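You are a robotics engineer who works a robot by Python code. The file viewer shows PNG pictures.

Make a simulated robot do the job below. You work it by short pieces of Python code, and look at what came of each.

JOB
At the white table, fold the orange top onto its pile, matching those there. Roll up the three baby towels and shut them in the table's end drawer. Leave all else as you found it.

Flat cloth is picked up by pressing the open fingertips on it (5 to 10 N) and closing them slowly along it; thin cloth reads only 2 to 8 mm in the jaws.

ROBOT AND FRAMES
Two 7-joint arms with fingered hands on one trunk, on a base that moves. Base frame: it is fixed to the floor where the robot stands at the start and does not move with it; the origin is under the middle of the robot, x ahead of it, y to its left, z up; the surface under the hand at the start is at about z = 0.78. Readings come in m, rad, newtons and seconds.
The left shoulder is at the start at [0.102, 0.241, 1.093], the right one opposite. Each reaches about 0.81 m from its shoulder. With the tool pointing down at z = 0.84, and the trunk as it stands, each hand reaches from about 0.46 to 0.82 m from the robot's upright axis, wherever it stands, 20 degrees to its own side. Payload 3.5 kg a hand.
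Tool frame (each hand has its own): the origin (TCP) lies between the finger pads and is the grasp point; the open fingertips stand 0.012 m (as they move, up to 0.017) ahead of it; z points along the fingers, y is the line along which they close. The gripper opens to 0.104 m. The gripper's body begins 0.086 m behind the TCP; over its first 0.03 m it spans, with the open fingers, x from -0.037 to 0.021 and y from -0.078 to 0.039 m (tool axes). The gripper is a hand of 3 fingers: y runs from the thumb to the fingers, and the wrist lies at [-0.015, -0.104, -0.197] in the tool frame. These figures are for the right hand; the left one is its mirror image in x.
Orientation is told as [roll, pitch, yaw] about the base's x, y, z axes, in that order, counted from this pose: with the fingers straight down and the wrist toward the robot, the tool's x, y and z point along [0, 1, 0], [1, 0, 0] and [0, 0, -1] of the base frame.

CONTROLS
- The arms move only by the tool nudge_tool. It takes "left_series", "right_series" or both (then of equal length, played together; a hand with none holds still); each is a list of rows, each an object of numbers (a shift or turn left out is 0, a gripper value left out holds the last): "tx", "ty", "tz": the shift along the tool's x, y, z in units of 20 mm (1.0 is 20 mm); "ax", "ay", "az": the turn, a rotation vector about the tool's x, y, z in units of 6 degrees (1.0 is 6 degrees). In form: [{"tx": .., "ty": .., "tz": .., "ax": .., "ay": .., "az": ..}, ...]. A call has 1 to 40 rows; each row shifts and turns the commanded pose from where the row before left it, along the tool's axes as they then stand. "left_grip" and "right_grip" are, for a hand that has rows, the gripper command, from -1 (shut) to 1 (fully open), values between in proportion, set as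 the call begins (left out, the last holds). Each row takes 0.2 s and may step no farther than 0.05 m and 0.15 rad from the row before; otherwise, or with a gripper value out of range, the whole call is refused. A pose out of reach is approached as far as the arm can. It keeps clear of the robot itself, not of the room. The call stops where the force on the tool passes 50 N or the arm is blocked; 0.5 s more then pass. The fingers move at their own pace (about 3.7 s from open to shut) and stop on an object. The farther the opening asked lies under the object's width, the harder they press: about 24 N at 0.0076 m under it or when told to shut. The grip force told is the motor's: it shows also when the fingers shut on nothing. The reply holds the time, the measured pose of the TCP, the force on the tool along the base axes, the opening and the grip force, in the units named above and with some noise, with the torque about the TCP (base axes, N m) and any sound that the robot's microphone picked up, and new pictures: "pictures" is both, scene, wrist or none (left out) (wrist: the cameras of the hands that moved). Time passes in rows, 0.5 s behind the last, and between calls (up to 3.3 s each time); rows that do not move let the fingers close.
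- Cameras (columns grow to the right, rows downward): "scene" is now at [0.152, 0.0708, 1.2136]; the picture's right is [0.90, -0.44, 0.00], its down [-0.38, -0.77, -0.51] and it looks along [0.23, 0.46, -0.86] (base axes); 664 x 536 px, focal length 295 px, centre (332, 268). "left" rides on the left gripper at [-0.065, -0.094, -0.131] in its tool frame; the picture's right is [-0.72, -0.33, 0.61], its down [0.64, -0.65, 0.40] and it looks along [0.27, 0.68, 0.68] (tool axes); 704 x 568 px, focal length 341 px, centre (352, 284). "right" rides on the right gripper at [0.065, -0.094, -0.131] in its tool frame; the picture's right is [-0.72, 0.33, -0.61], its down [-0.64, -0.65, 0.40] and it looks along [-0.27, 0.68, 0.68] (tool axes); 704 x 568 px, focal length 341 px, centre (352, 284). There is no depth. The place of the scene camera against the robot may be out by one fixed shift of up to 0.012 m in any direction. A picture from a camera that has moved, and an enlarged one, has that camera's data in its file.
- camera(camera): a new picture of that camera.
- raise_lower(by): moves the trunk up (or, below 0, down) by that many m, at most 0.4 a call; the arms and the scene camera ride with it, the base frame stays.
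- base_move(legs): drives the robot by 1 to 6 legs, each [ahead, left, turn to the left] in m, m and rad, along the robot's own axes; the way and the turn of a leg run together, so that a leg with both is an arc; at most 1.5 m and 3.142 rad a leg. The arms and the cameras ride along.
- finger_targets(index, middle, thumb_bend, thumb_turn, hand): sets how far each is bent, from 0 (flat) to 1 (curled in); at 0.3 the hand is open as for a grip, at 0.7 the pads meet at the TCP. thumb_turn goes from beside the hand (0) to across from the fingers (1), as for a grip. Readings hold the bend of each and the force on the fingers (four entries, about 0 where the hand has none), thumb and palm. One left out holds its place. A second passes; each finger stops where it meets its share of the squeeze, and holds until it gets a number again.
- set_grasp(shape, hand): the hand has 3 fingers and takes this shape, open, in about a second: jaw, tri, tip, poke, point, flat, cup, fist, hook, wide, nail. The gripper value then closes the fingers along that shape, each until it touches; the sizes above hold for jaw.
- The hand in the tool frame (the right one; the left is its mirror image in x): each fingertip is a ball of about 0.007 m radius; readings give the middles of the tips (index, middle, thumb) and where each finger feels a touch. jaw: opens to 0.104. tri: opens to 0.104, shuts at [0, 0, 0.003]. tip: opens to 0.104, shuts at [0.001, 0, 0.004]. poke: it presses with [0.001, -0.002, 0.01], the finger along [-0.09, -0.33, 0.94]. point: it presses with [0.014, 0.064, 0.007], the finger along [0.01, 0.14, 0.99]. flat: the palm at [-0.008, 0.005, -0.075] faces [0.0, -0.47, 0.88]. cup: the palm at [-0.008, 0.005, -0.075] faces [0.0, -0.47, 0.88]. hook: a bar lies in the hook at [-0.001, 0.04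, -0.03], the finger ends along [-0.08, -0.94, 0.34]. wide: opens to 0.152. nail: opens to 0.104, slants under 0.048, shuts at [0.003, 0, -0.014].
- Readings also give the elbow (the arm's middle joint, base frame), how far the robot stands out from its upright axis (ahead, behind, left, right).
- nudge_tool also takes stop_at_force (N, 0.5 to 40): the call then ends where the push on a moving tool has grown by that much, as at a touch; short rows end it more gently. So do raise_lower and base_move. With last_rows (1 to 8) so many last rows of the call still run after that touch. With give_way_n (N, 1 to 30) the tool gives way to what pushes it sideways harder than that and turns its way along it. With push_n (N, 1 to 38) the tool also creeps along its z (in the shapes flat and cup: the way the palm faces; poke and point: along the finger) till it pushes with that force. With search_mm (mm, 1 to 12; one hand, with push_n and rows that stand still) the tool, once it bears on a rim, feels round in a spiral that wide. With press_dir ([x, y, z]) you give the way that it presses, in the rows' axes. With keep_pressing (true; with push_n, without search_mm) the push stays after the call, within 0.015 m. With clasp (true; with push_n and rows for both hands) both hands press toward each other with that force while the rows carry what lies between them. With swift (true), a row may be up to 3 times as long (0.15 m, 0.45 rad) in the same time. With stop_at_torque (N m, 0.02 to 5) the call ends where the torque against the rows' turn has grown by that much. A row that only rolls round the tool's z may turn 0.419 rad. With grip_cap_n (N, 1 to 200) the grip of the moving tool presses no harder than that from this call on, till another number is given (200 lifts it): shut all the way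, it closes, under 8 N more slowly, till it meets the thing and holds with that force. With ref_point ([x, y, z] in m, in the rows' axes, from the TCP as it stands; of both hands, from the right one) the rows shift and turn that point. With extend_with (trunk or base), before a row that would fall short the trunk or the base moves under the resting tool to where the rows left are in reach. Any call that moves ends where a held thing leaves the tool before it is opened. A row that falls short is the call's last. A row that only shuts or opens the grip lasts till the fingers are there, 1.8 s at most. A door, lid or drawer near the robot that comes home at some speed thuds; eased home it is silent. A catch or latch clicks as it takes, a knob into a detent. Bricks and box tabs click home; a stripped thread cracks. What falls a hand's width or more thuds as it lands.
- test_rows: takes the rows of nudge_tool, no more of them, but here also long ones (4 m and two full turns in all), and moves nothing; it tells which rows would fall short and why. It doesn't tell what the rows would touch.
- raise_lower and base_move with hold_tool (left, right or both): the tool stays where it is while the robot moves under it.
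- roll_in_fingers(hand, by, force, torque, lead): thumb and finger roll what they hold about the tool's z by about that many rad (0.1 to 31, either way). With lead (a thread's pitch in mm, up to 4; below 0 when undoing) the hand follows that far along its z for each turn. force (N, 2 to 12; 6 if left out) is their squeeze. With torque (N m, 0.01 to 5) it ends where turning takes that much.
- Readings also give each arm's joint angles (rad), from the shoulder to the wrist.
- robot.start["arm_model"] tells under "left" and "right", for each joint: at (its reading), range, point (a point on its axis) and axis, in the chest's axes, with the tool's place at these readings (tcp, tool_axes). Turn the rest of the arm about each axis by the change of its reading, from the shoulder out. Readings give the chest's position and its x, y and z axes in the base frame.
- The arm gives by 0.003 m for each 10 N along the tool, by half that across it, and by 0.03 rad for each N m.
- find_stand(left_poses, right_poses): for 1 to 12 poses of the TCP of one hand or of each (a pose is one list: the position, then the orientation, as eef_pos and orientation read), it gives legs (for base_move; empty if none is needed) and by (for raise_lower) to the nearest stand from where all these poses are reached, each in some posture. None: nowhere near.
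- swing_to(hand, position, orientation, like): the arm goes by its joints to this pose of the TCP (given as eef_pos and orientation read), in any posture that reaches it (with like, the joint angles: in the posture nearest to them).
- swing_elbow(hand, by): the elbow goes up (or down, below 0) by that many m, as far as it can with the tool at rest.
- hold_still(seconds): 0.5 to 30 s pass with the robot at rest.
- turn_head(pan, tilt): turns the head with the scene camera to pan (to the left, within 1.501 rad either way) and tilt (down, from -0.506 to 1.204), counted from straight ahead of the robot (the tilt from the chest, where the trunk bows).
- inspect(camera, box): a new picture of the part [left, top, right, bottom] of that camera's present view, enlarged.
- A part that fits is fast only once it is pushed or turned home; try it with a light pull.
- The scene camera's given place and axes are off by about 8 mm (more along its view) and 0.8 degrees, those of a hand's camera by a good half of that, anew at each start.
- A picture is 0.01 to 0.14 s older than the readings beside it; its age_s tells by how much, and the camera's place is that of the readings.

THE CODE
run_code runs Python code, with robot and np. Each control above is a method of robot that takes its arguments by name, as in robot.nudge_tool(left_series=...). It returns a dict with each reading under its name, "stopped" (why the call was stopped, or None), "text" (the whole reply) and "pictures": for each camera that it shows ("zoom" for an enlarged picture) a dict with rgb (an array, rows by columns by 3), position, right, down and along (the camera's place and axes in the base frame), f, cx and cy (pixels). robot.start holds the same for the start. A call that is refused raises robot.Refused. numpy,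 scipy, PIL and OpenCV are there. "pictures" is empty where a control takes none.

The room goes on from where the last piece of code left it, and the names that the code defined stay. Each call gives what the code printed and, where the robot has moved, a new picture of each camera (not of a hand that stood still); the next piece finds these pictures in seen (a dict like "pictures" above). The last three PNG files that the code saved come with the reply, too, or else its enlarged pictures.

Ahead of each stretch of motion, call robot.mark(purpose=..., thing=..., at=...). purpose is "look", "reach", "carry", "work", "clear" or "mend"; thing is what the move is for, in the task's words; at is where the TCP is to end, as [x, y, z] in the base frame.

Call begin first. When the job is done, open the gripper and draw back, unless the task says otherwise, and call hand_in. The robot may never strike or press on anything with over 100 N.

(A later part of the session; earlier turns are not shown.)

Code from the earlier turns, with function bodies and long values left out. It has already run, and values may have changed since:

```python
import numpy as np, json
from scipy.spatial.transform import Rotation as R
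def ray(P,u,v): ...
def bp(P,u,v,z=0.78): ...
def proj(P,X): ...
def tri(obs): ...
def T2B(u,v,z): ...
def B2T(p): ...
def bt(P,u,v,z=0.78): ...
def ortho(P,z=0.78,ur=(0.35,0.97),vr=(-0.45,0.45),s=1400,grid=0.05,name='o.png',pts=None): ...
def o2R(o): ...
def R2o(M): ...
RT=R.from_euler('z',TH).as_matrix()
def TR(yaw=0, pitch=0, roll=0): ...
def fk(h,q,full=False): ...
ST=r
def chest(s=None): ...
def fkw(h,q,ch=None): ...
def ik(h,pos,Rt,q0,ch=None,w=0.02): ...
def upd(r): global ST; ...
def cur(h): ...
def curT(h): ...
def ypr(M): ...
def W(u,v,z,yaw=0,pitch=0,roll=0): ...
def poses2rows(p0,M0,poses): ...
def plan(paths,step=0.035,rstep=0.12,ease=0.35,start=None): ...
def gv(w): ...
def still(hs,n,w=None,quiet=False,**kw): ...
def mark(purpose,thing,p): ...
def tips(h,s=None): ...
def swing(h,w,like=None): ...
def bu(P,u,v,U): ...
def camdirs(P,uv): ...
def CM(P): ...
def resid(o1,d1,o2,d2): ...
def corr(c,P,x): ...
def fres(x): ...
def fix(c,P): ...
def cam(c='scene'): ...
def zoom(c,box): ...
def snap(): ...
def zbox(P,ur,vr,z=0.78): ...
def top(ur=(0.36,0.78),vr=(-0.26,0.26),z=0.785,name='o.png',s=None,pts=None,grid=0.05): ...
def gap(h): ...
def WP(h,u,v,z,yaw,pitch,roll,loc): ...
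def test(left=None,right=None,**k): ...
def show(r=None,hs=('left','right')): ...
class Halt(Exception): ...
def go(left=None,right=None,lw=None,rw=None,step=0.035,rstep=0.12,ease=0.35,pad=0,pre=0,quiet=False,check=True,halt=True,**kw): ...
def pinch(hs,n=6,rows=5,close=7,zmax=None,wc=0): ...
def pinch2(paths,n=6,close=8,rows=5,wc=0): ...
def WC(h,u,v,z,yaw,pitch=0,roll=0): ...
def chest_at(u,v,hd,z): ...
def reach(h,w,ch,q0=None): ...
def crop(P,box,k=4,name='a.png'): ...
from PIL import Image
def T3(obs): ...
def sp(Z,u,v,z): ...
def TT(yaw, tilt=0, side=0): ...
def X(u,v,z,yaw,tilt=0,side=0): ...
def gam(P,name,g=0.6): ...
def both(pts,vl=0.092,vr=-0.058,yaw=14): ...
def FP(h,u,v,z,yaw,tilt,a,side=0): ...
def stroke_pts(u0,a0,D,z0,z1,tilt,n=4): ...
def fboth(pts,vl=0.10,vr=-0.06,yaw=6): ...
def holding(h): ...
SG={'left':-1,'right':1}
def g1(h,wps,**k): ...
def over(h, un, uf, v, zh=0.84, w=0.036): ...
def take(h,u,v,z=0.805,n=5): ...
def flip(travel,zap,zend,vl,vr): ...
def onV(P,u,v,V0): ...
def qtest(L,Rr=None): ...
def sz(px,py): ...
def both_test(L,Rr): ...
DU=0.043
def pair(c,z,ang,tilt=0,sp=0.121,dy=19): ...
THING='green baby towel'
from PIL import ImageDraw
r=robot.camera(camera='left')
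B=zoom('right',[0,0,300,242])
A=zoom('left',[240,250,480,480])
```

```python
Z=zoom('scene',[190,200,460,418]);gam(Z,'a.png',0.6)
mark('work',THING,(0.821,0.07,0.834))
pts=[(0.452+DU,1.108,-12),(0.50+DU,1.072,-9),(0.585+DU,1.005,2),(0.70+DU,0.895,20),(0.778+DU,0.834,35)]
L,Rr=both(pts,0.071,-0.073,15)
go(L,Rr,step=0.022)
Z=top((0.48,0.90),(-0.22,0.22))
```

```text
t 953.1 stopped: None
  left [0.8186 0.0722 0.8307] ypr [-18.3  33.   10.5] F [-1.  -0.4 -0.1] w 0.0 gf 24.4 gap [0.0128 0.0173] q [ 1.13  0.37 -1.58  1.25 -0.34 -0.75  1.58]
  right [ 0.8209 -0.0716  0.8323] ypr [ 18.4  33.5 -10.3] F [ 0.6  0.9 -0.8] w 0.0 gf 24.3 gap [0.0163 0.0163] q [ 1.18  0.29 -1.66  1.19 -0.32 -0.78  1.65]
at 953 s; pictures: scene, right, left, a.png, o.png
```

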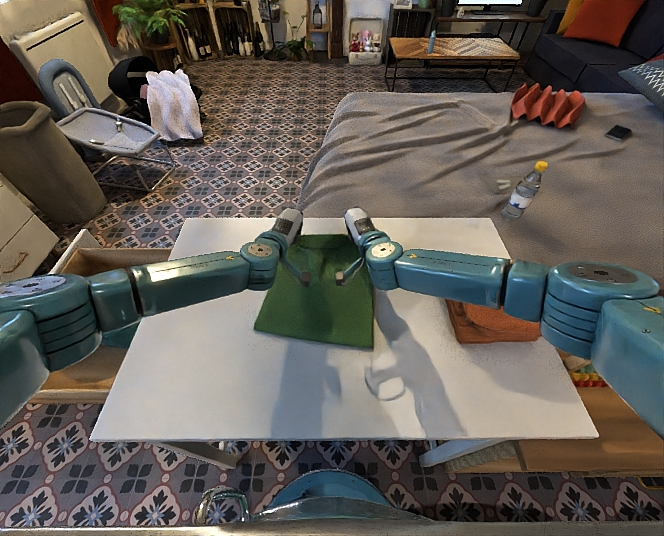

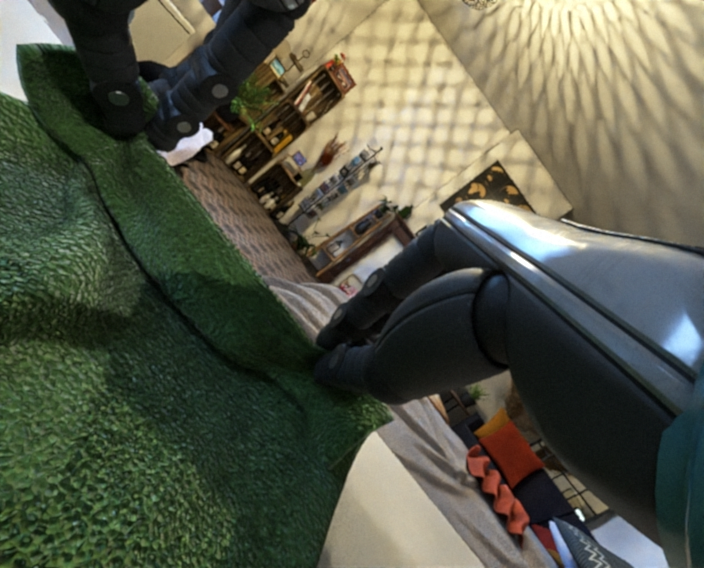

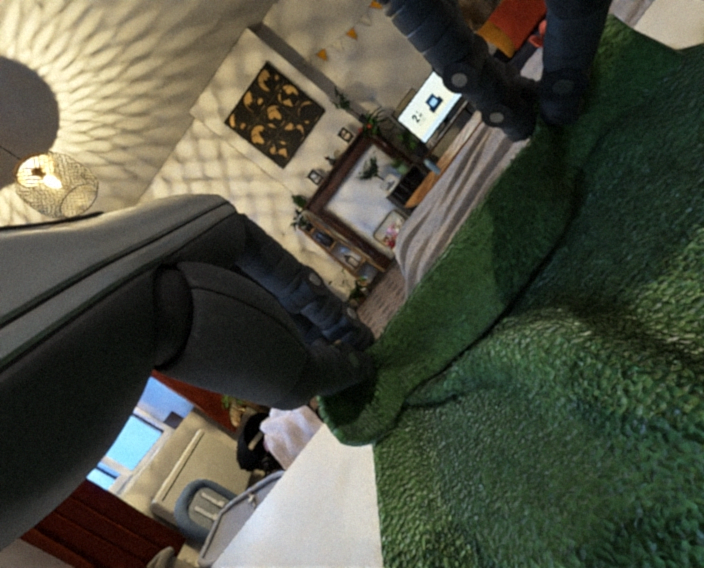

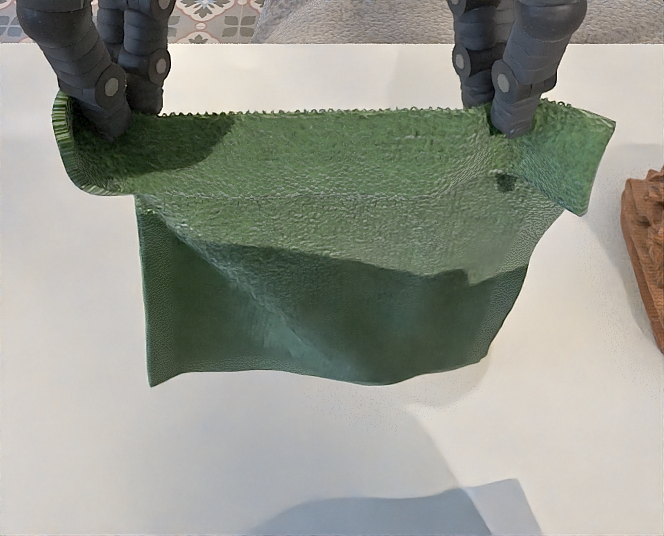

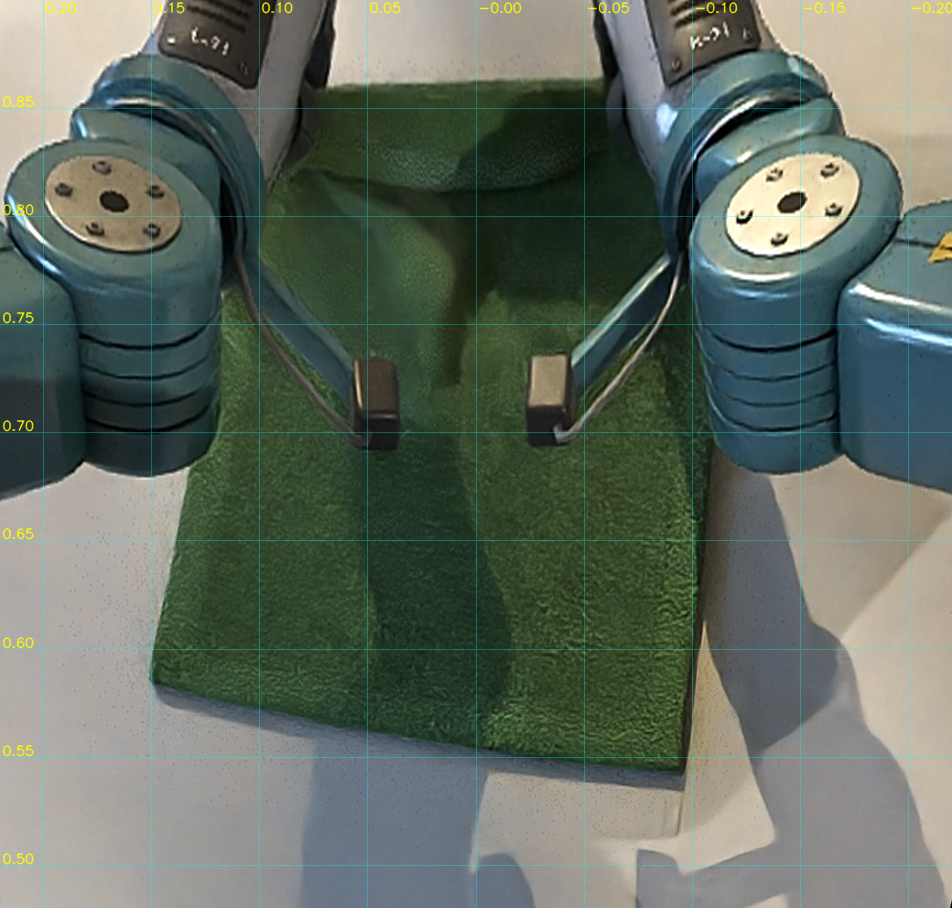

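```python
FN=np.array([0.562,0.027]);FA=np.radians(-8.5)
def r2t(u,v):
    c,s=np.cos(FA),np.sin(FA);return FN+np.array([c*(u-0.55)-s*v,s*(u-0.55)+c*v])
def t2r(U,V):
    c,s=np.cos(FA),np.sin(FA);d=np.array([U,V])-FN;return np.array([0.55+c*d[0]+s*d[1],-s*d[0]+c*d[1]])
def XR(u,v,z,yaw,tilt=0):
    U,V=r2t(u,v);return (T2B(U,V,z),RT@R.from_euler('z',FA).as_matrix()@RT.T@TT(yaw,tilt))
def curR(h): p=curT(h);return np.r_[t2r(p[0],p[1]),p[2]]
def markR(p,u,v,z): mark(p,THING,(*r2t(u,v),z))
def overR(h,uf,v,zh=0.84,w=0.036):
    un,vn,_=curR(h);y=14*SG[h];markR('reach',uf,v,zh-0.008)
    still([h],4,w=w,quiet=True)
    g1(h,[XR(un-0.005,vn,zh-0.008,y,35),XR((un+uf)/2-0.005,(v+vn)/2,zh+0.004,y,14),XR(uf,v,zh-0.006,y,-10)],step=0.02,halt=False)
def takeR(h,u,v,z=0.805,n=5):
    y=14*SG[h];markR('reach',u,v,0.797)
    g1(h,[XR(u,v,z,y,-10)],step=0.015,quiet=True)
    pinch2({h:(-0.003,0)},n=n,close=6,rows=3)
def flipR(travel,zap,zend):
    assert holding('left') and holding('right'),'not holding'
    l,r=curR('left'),curR('right');u1=(l[0]+r[0])/2-travel
    P=[(0.04,0.80+0.55*(zap-0.80),4),(0.22,zap-0.002,23),(0.52,zap,35),(0.80,(zap+zend)/2+0.003,40),(1.0,zend,40)]
    L=[XR(l[0]+(u1-l[0])*f,l[1],z,-14,t) for f,z,t in P];Rr=[XR(r[0]+(u1-r[0])*f,r[1],z,14,t) for f,z,t in P]
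    markR('work',u1,l[1],zend);go(L,Rr,step=0.012);return u1
def topR(ur=(0.5,0.86),vr=(-0.18,0.18),z=0.785,name='o.png',s=2700,grid=0.02):
    P=cam('scene');cs=np.array([r2t(u,v) for u in ur for v in vr])
    Z=zoom('scene',zbox(P,(cs[:,0].min(),cs[:,0].max()),(cs[:,1].min(),cs[:,1].max()),z))
    us=np.arange(ur[1],ur[0],-1/s);vs=np.arange(vr[1],vr[0],-1/s);uu,vv=np.meshgrid(us,vs,indexing='ij')
    c,sn=np.cos(FA),np.sin(FA);U=FN[0]+c*(uu-0.55)-sn*vv;V=FN[1]+sn*(uu-0.55)+c*vv
    o=T2B(0,0,z);eu=T2B(1,0,z)-o;ev=T2B(0,1,z)-o
    q=proj(Z,(o+U[...,None]*eu+V[...,None]*ev).reshape(-1,3)).reshape(*U.shape,2).astype(np.float32)
    import cv2
    im=cv2.remap(Z['rgb'],q[...,0],q[...,1],cv2.INTER_CUBIC);im=Image.fromarray(np.clip((im/255.)**0.7*255,0,255).astype(np.uint8));d=ImageDraw.Draw(im)
    for u in np.arange(np.ceil(ur[0]/grid)*grid,ur[1],grid):
        y=(ur[1]-u)*s;d.line([0,y,im.size[0],y],fill=(0,200,200));d.text((2,y),'%.2f'%u,fill='yellow')
    for v in np.arange(np.ceil(vr[0]/0.05)*0.05,vr[1],0.05):
        x=(vr[1]-v)*s;d.line([x,0,x,im.size[1]],fill=(0,200,200));d.text((x+2,2),'%.2f'%v,fill='yellow')
    im.save(name);return Z
print(curR('left'),curR('right'))
arc=[(0.810,0.831,39),(0.790,0.827,40),(0.769,0.819,40),(0.752,0.807,40)]
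markR('work',0.752,0.082,0.807)
go([XR(u,0.083,z,-14,t) for u,z,t in arc],[XR(u,-0.061,z,14,t) for u,z,t in arc],step=0.011)
Z=topR()
```

```text
[0.7971207  0.08267868 0.8307    ] [ 0.82066542 -0.0592329   0.8323    ]
t 955.9 stopped: None
  left [0.7745 0.0789 0.8072] ypr [-26.5  38.8  11.5] F [-0.5 -1.1  0.5] w 0.0 gf 23.9 gap [0.0128 0.0173] q [ 0.98  0.49 -1.55  1.36 -0.74 -0.68  1.79]
  right [ 0.7529 -0.0639  0.8063] ypr [  9.1  38.8 -11. ] F [ 0.9  1.2 -0.6] w 0.0 gf 24.0 gap [0.0156 0.0146] q [ 1.01  0.26 -1.68  1.34 -0.51 -1.18  1.75]
at 956 s; pictures: scene, right, left, o.png
```

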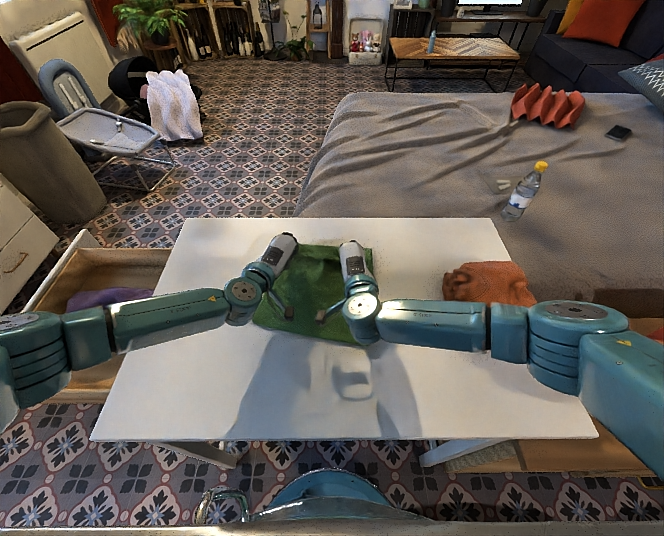

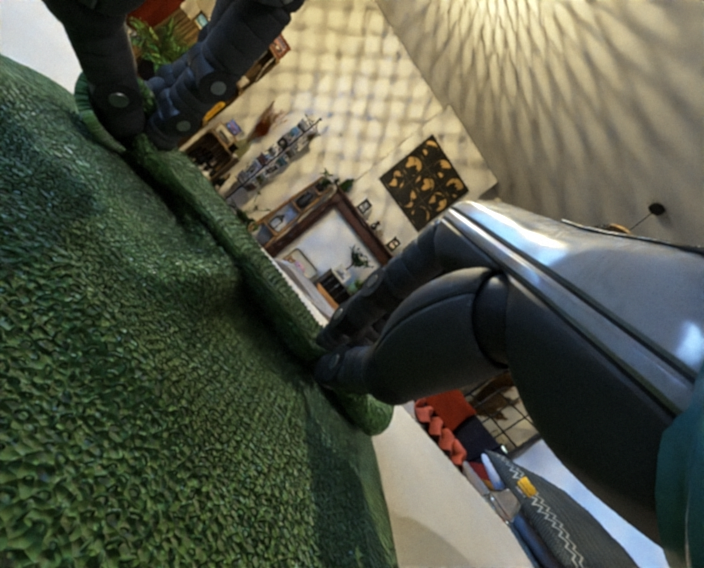

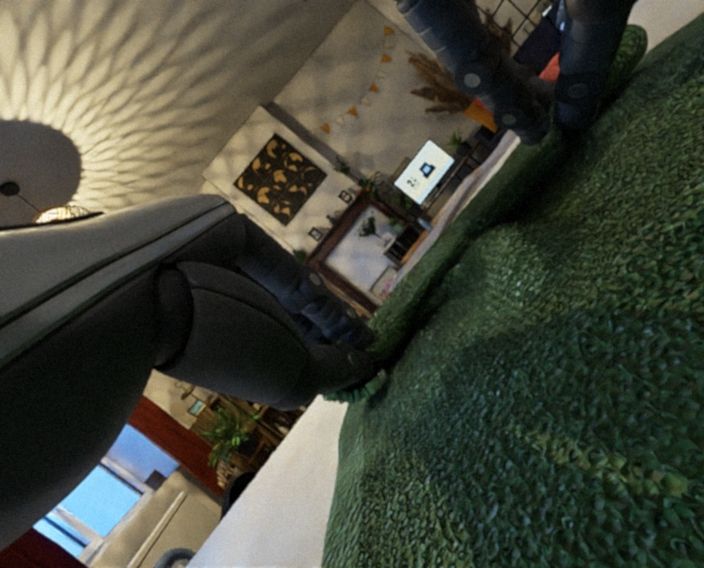

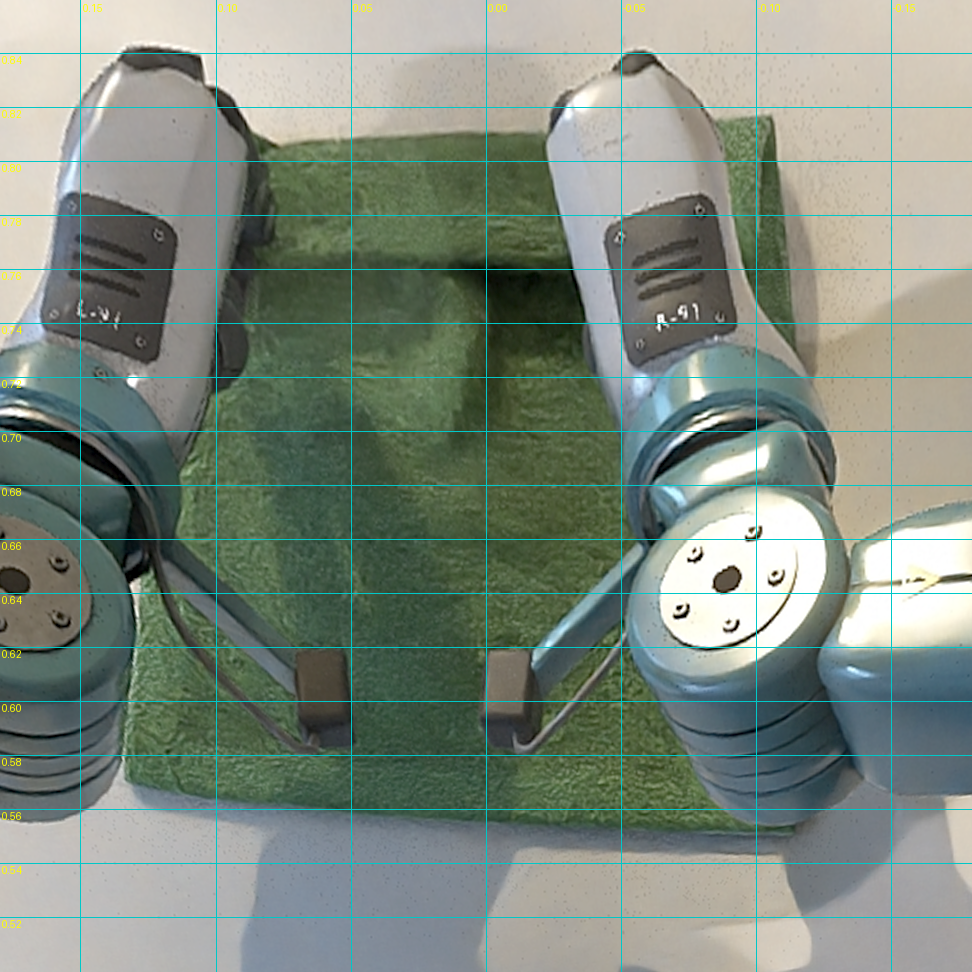

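```python
overR('right',0.787,-0.062,zh=0.833,w=0.032)
Z=topR((0.66,0.86),(-0.16,0.16),z=0.80)
```

```text
t 960.0 stopped: None
  right [ 0.7874 -0.0694  0.8264] ypr [ 5.9 -9.7  2.3] F [-0.5  0.8 -0.3] w 0.0333 gf 0.0 gap [0.047  0.0485] q [ 1.32  0.11 -1.42  0.82  0.94 -0.99  0.74]
at 960 s; pictures: scene, right, o.png
```

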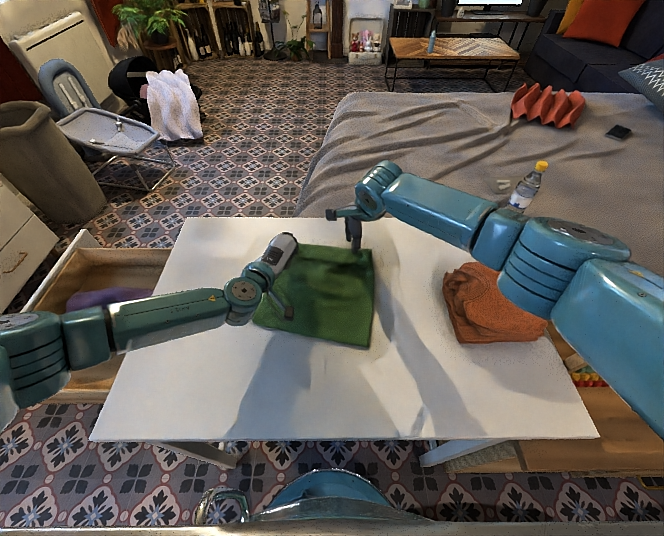

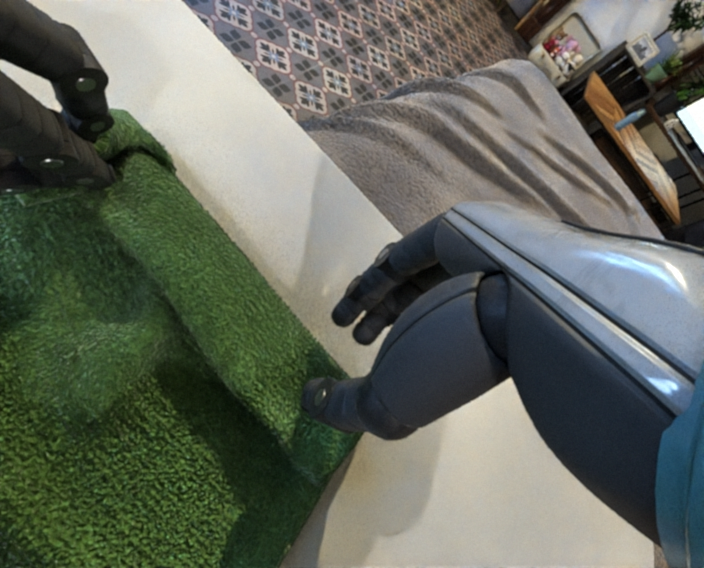

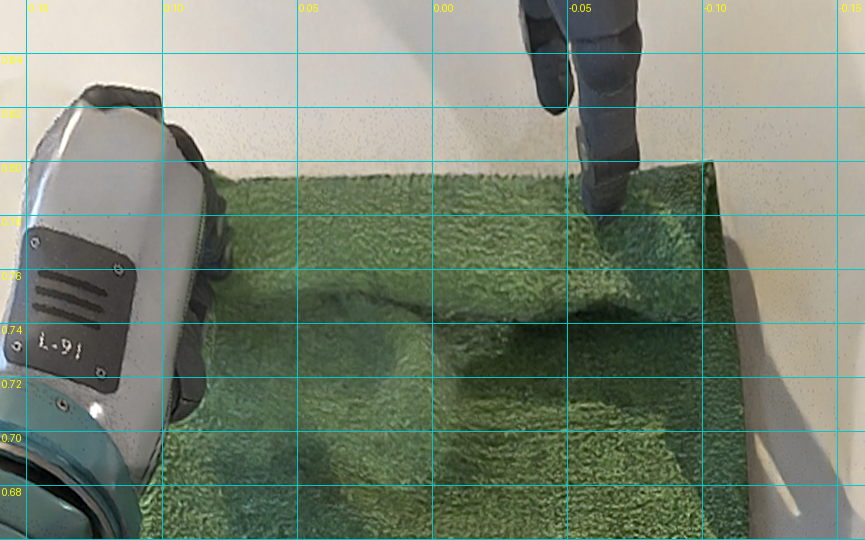

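```python
takeR('right',0.788,-0.062,0.803)
print(holding('right'))
if holding('right'):
    overR('left',0.786,0.070,zh=0.835,w=0.032)
    Z=topR((0.66,0.86),(-0.16,0.16),z=0.80)
```

```text
t 966.1 stopped: None
  right [ 0.7837 -0.0688  0.7954] ypr [ 5.5 -9.7  2.4] F [1.9 1.5 5. ] w 0.0 gf 23.7 gap [0.0172 0.0193] q [ 1.27  0.07 -1.42  0.74  0.91 -0.93  0.73]
  z pressed [0.7956] f [5.]
True
t 971.2 stopped: None
  left [0.8053 0.0608 0.8293] ypr [-22.4  -9.7  -2.5] F [-0.7  0.3 -0.2] w 0.0326 gf 0.1 gap [0.0475 0.049 ] q [ 1.47  0.06 -1.83  0.57  1.64 -0.76  0.17]
at 971 s; pictures: scene, right, left, o.png
```

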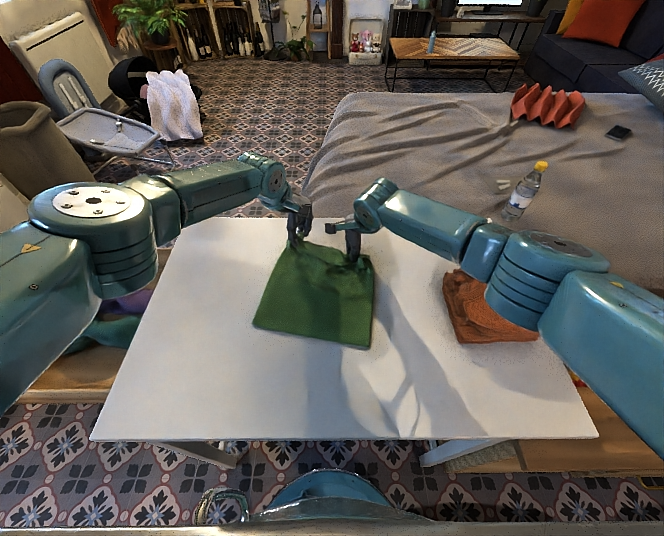

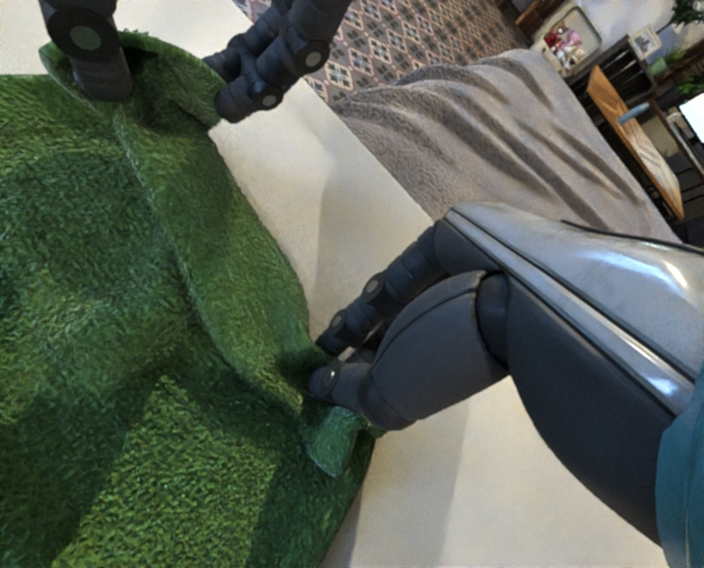

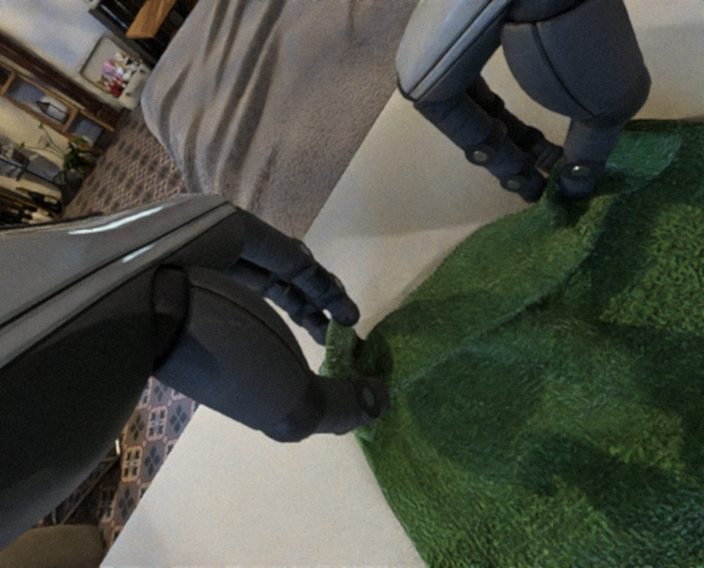

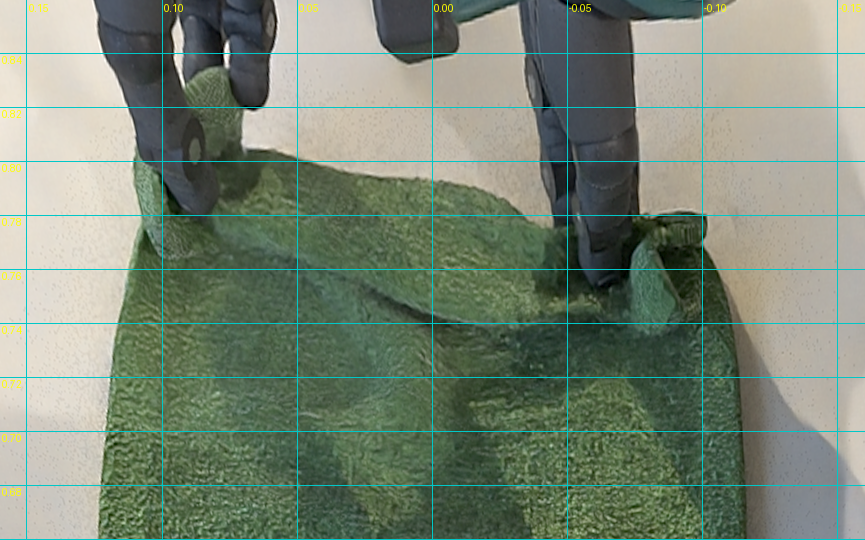

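```python
markR('reach',0.794,0.065,0.797)
g1('left',[XR(0.793,0.066,0.818,-18,-10),XR(0.793,0.065,0.803,-19,-10)],step=0.012,quiet=True)
pinch2({'left':(-0.003,0)},n=5,close=6,rows=3)
print(holding('left'),holding('right'),curR('left'),curR('right'))
def flipR(travel,zap,zend,yl=-14,yr=14,dl=0.0):
    assert holding('left') and holding('right'),'not holding'
    l,r=curR('left'),curR('right');u1=(l[0]+r[0])/2-travel
    P=[(0.04,0.80+0.55*(zap-0.80),4),(0.22,zap-0.002,23),(0.52,zap,35),(0.80,(zap+zend)/2+0.003,40),(1.0,zend,40)]
    L=[XR(l[0]+(u1+dl-l[0])*f,l[1],z,yl,t) for f,z,t in P];Rr=[XR(r[0]+(u1-dl-r[0])*f,r[1],z,yr,t) for f,z,t in P]
    markR('work',u1,l[1],zend);go(L,Rr,step=0.012);return u1
if holding('left') and holding('right'):
    u1=flipR(0.078,0.830,0.811,-19,17,dl=0.002);print(u1)
Z=topR((0.62,0.84),(-0.16,0.16),z=0.80)
```

```text
Traceback (most recent call last):
  File "code222", line 3, in <module>
    g1('left',[XR(0.793,0.066,0.818,-18,-10),XR(0.793,0.065,0.803,-19,-10)],step=0.012,quiet=True)
    ~~^^^^^^^^^^^^^^^^^^^^^^^^^^^^^^^^^^^^^^^^^^^^^^^^^^^^^^^^^^^^^^^^^^^^^^^^^^^^^^^^^^^^^^^^^^^^
  File "code139", line 3, in g1
    def g1(h,wps,**k): return go(wps if h=='left' else None,wps if h=='right' else None,**k)
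                              ~~^^^^^^^^^^^^^^^^^^^^^^^^^^^^^^^^^^^^^^^^^^^^^^^^^^^^^^^^^^^^
  File "code34", line 26, in go
    if 'every row is in reach' not in t: raise Halt('NOT MOVED (%d rows): '%n+' '.join(l for l in t.split('\n') if 'fingertips at' not in l))
                                         ^^^^^^^^^^^^^^^^^^^^^^^^^^^^^^^^^^^^^^^^^^^^^^^^^^^^^^^^^^^^^^^^^^^^^^^^^^^^^^^^^^^^^^^^^^^^^^^^^^^^
Halt: NOT MOVED (3 rows): left hand would fall short: row 2, 3 (row 2: the arm is stretched; short by 0.009 m and 0.035 rad; the last pose is in reach with the trunk moved by -0.1 m; with extend_with the robot looks for a place from which the rows are in reach)
at 971 s; pictures: scene
```

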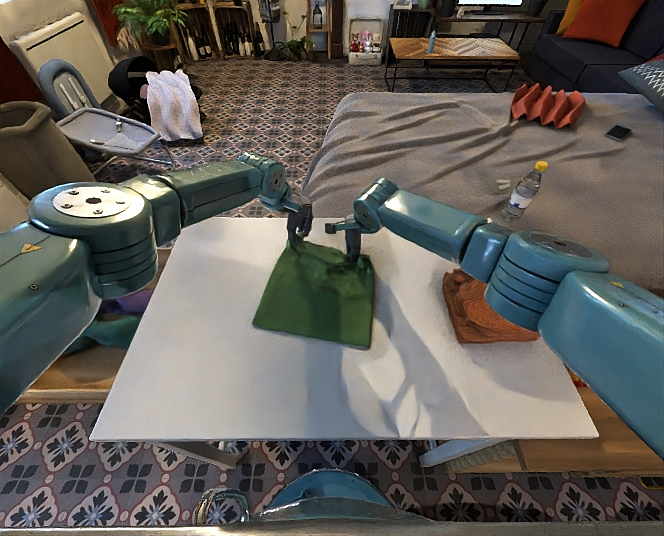

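```python
def tst(h,wps,step=0.012):
    out=plan({h:wps},step,0.12,0.35)
    t=robot.test_rows(**{h+'_series':poses2rows(*cur(h),out[h][1])})['text']
    return t.split('\n')[0][:150]
for u in (0.791,0.788):
  for yaw in (-10,-14,-18):
    for tl in (-7,-5,-3):
        print(u,yaw,tl,tst('left',[XR(u,0.067,0.815,yaw,tl),XR(u,0.067,0.791,yaw,tl)]))
```

```text
0.791 -10 -7 every row is in reach
0.791 -10 -5 every row is in reach
0.791 -10 -3 every row is in reach
0.791 -14 -7 every row is in reach
0.791 -14 -5 every row is in reach
0.791 -14 -3 every row is in reach
0.791 -18 -7 every row is in reach
0.791 -18 -5 every row is in reach
0.791 -18 -3 every row is in reach
0.788 -10 -7 every row is in reach
0.788 -10 -5 every row is in reach
0.788 -10 -3 every row is in reach
0.788 -14 -7 every row is in reach
0.788 -14 -5 every row is in reach
0.788 -14 -3 every row is in reach
0.788 -18 -7 every row is in reach
0.788 -18 -5 every row is in reach
0.788 -18 -3 every row is in reach
at 971 s; pictures: scene
```

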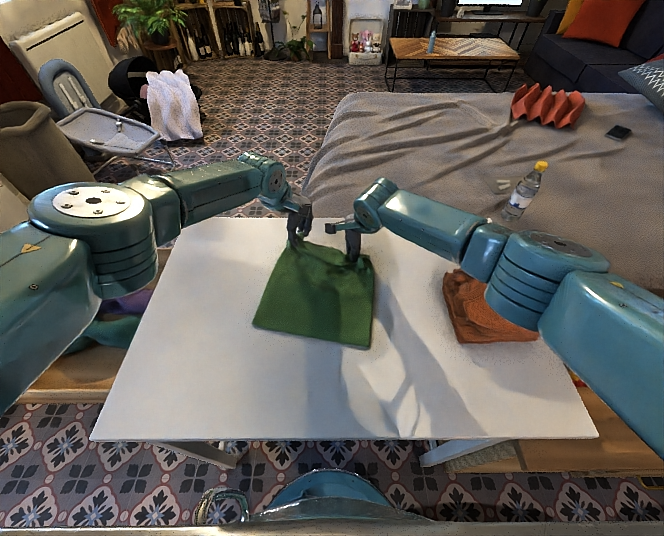

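```python
markR('reach',0.791,0.067,0.797)
g1('left',[XR(0.791,0.067,0.816,-17,-7),XR(0.791,0.067,0.803,-17,-7)],step=0.012,quiet=True)
pinch2({'left':(-0.003,0)},n=5,close=6,rows=3)
print(holding('left'),holding('right'),curR('left'),curR('right'))
def flipR(travel,zap,zend,yl=-14,yr=14,dl=0.0):
    assert holding('left') and holding('right'),'not holding'
    l,r=curR('left'),curR('right');u1=(l[0]+r[0])/2-travel
    P=[(0.04,0.80+0.55*(zap-0.80),4),(0.22,zap-0.002,23),(0.52,zap,35),(0.80,(zap+zend)/2+0.003,40),(1.0,zend,40)]
    L=[XR(l[0]+(u1+dl-l[0])*f,l[1],z,yl,t) for f,z,t in P];Rr=[XR(r[0]+(u1-dl-r[0])*f,r[1],z,yr,t) for f,z,t in P]
    markR('work',u1,l[1],zend);go(L,Rr,step=0.012);return u1
if holding('left') and holding('right'):
    u1=flipR(0.078,0.830,0.811,-18,17,dl=0.002);print(u1)
Z=topR((0.62,0.84),(-0.16,0.16),z=0.80)
```

```text
t 978.7 stopped: None
  left [0.8082 0.0569 0.795 ] ypr [-26.   -6.4  -2. ] F [ 1.3 -1.3  7.7] w 0.0024 gf 24.3 gap [0.0223 0.0268] q [ 1.37 -0.   -1.76  0.41  1.66 -0.66 -0.03]
  z pressed [0.7968] f [4.5]
True True [0.78909002 0.06594523 0.795     ] [ 0.7830657  -0.06227286  0.7955    ]
t 981.5 stopped: None
  left [0.7286 0.07   0.8069] ypr [-31.3  37.3  14.6] F [-1.  -1.5  0. ] w 0.0 gf 23.5 gap [0.0212 0.0242] q [ 0.93  0.56 -1.56  1.55 -0.71 -0.76  1.65]
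  right [ 0.706  -0.0582  0.8081] ypr [ 13.1  37.9 -13.5] F [ 1.5  1.6 -0.6] w 0.0 gf 24.6 gap [0.0175 0.0184] q [ 0.95  0.32 -1.67  1.53 -0.56 -1.27  1.64]
0.7080778644962096
at 982 s; pictures: scene, right, left, o.png
```

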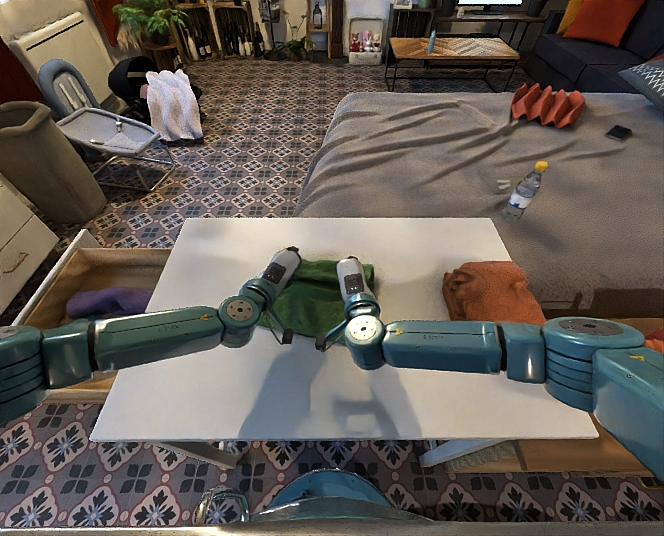

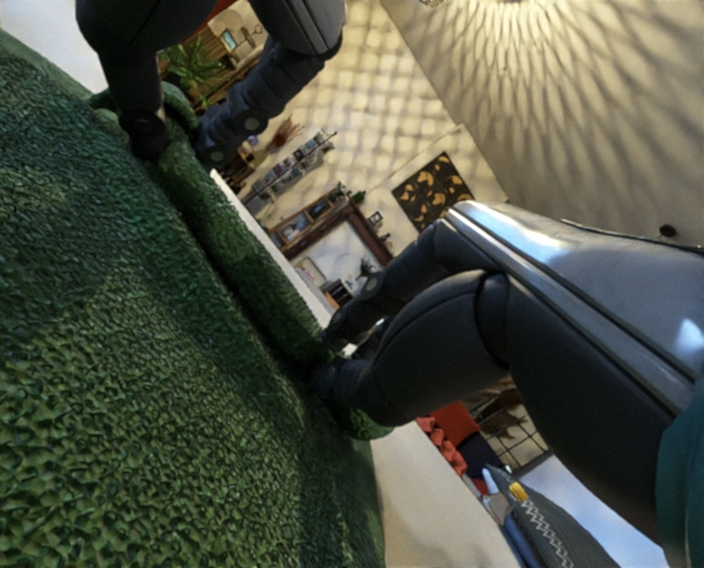

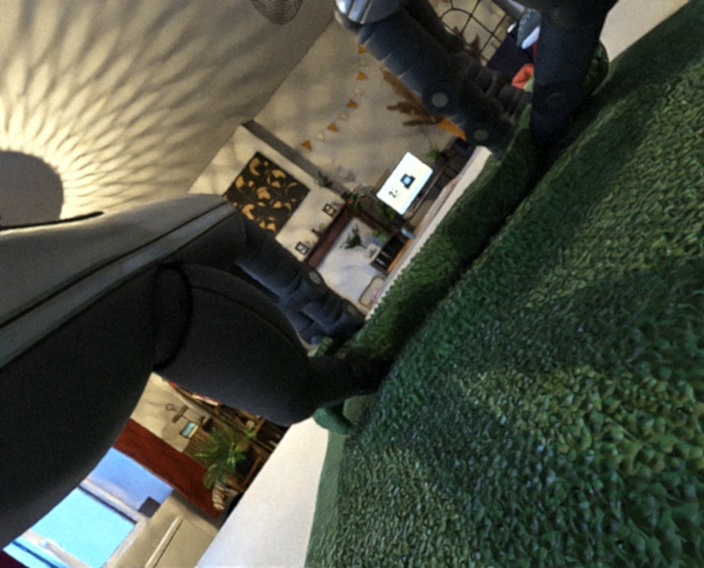

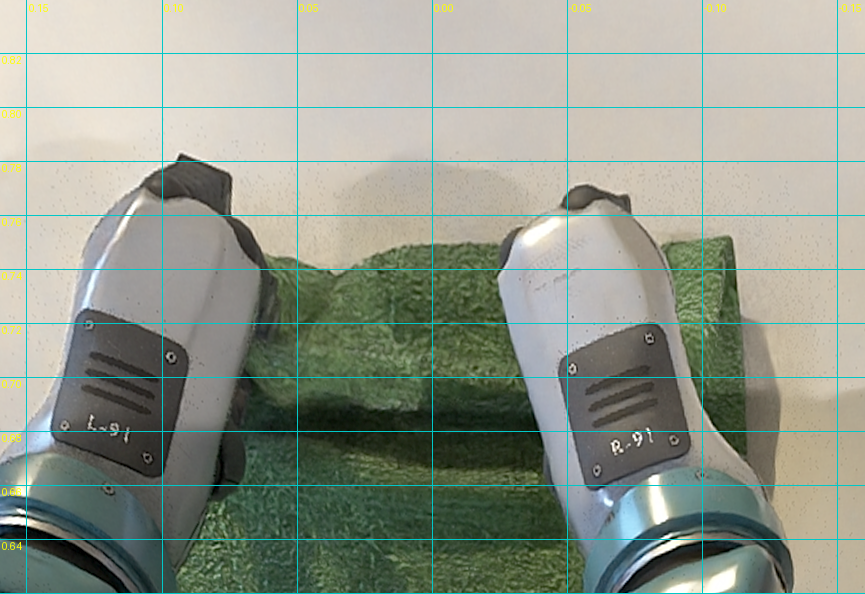

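```python
overR('right',0.742,-0.064,zh=0.84,w=0.035)
Z=topR((0.62,0.84),(-0.16,0.16),z=0.80)
```

```text
t 985.8 stopped: None
  right [ 0.7423 -0.0635  0.8335] ypr [ 6.  -9.9  2.5] F [-0.   0.7 -0.9] w 0.035 gf 0.0 gap [0.0492 0.0514] q [ 1.23  0.23 -1.34  1.18  0.77 -1.16  0.91]
at 986 s; pictures: scene, right, o.png
```

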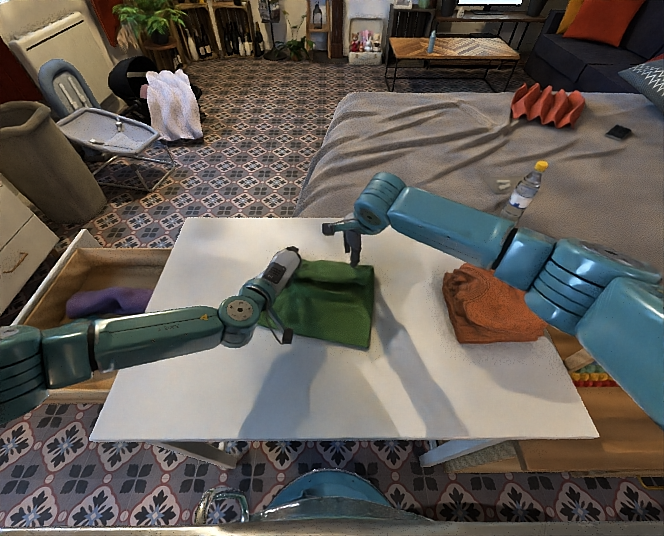

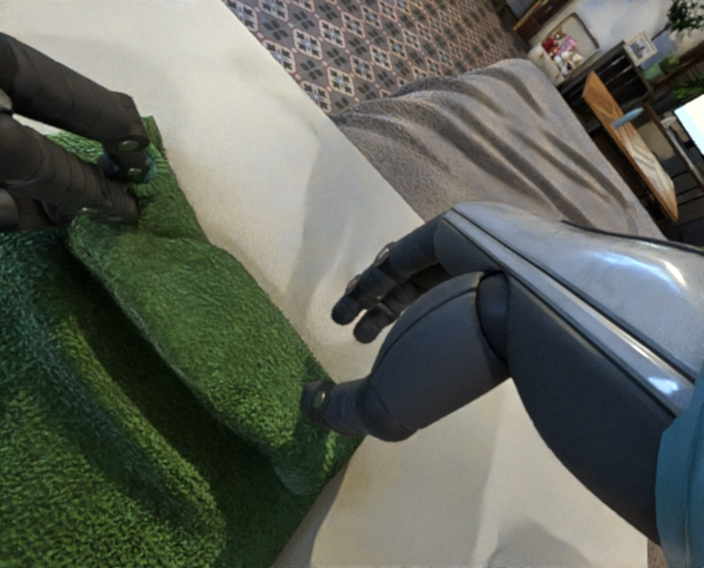

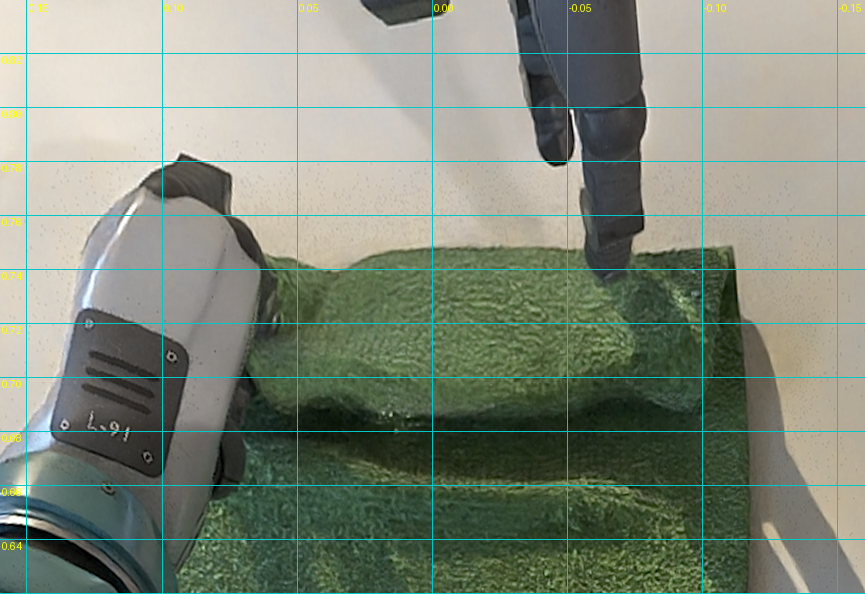

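```python
takeR('right',0.740,-0.064,0.805)
print(holding('right'))
if holding('right'):
    overR('left',0.742,0.072,zh=0.84,w=0.035)
    Z=topR((0.62,0.84),(-0.16,0.16),z=0.80)
```

```text
t 992.4 stopped: None
  right [ 0.7368 -0.0654  0.7986] ypr [ 5.4 -9.5  2.2] F [1.5 0.6 4.9] w 0.0 gf 24.4 gap [0.0163 0.0211] q [ 1.17  0.22 -1.35  1.14  0.71 -1.09  0.92]
  z pressed [0.7972] f [4.3]
True
t 996.8 stopped: None
  left [0.7626 0.0691 0.8344] ypr [-23.   -9.6  -2.7] F [-1.1  0.4 -0.5] w 0.036 gf 0.0 gap [0.0498 0.0517] q [ 1.46  0.29 -1.74  1.05  1.29 -0.8   0.51]
at 997 s; pictures: scene, right, left, o.png
```

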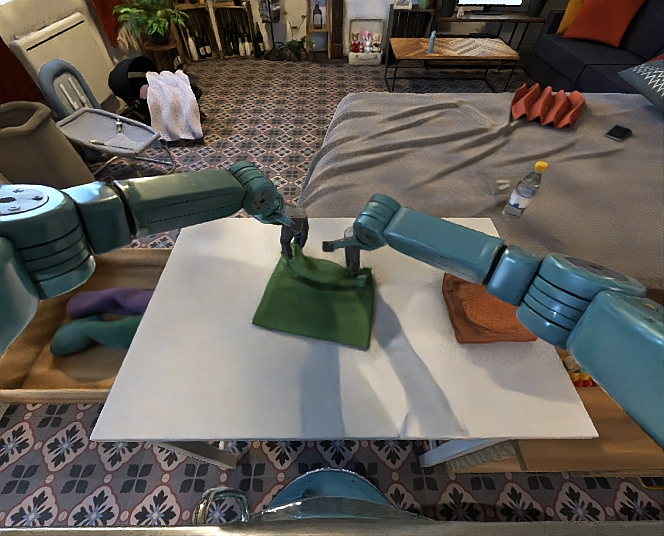

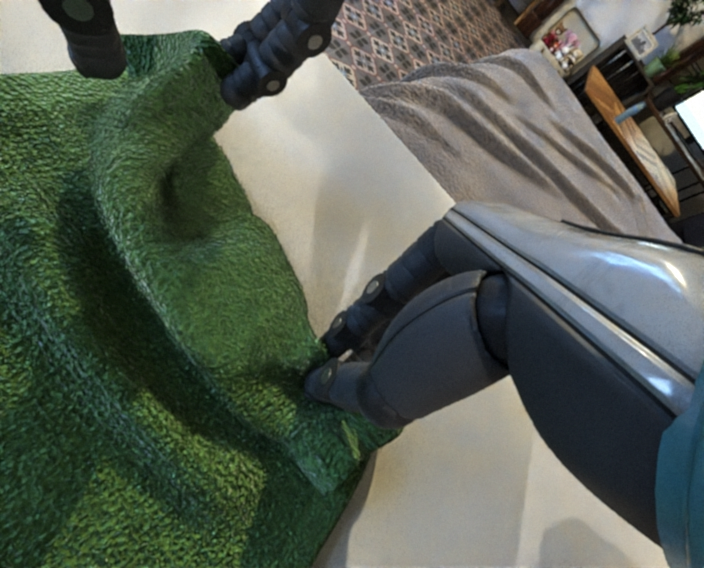

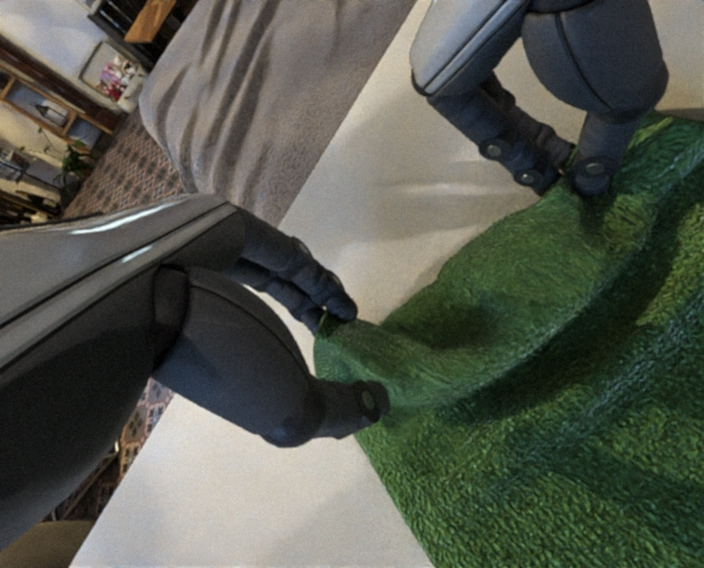

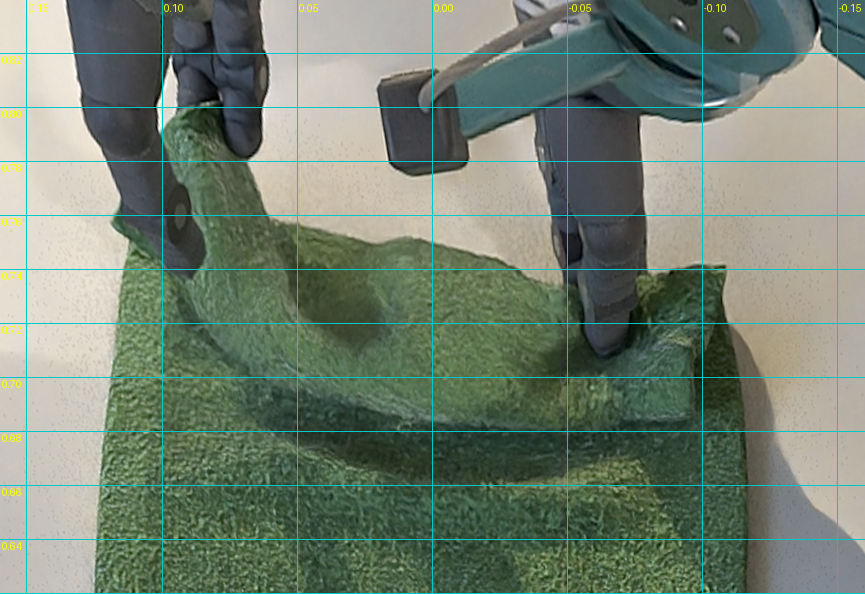

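```python
A=zoom('left',[260,250,460,450]);gam(A,'a.png',0.55)
B=zoom('right',[60,0,330,218]);gam(B,'b.png',0.55)
P=cam('scene');C=zoom('scene',[262,222,332,282]);gam(C,'c.png',0.6)
print(np.array([np.r_[t2r(*B2T(t)[:2]),t[2]] for t in tips('left')]).round(4))
```

```text
[[0.7641 0.0593 0.8259]
 [0.7695 0.0761 0.8261]
 [0.7187 0.0776 0.8356]]
at 997 s; pictures: a.png, b.png, c.png
```

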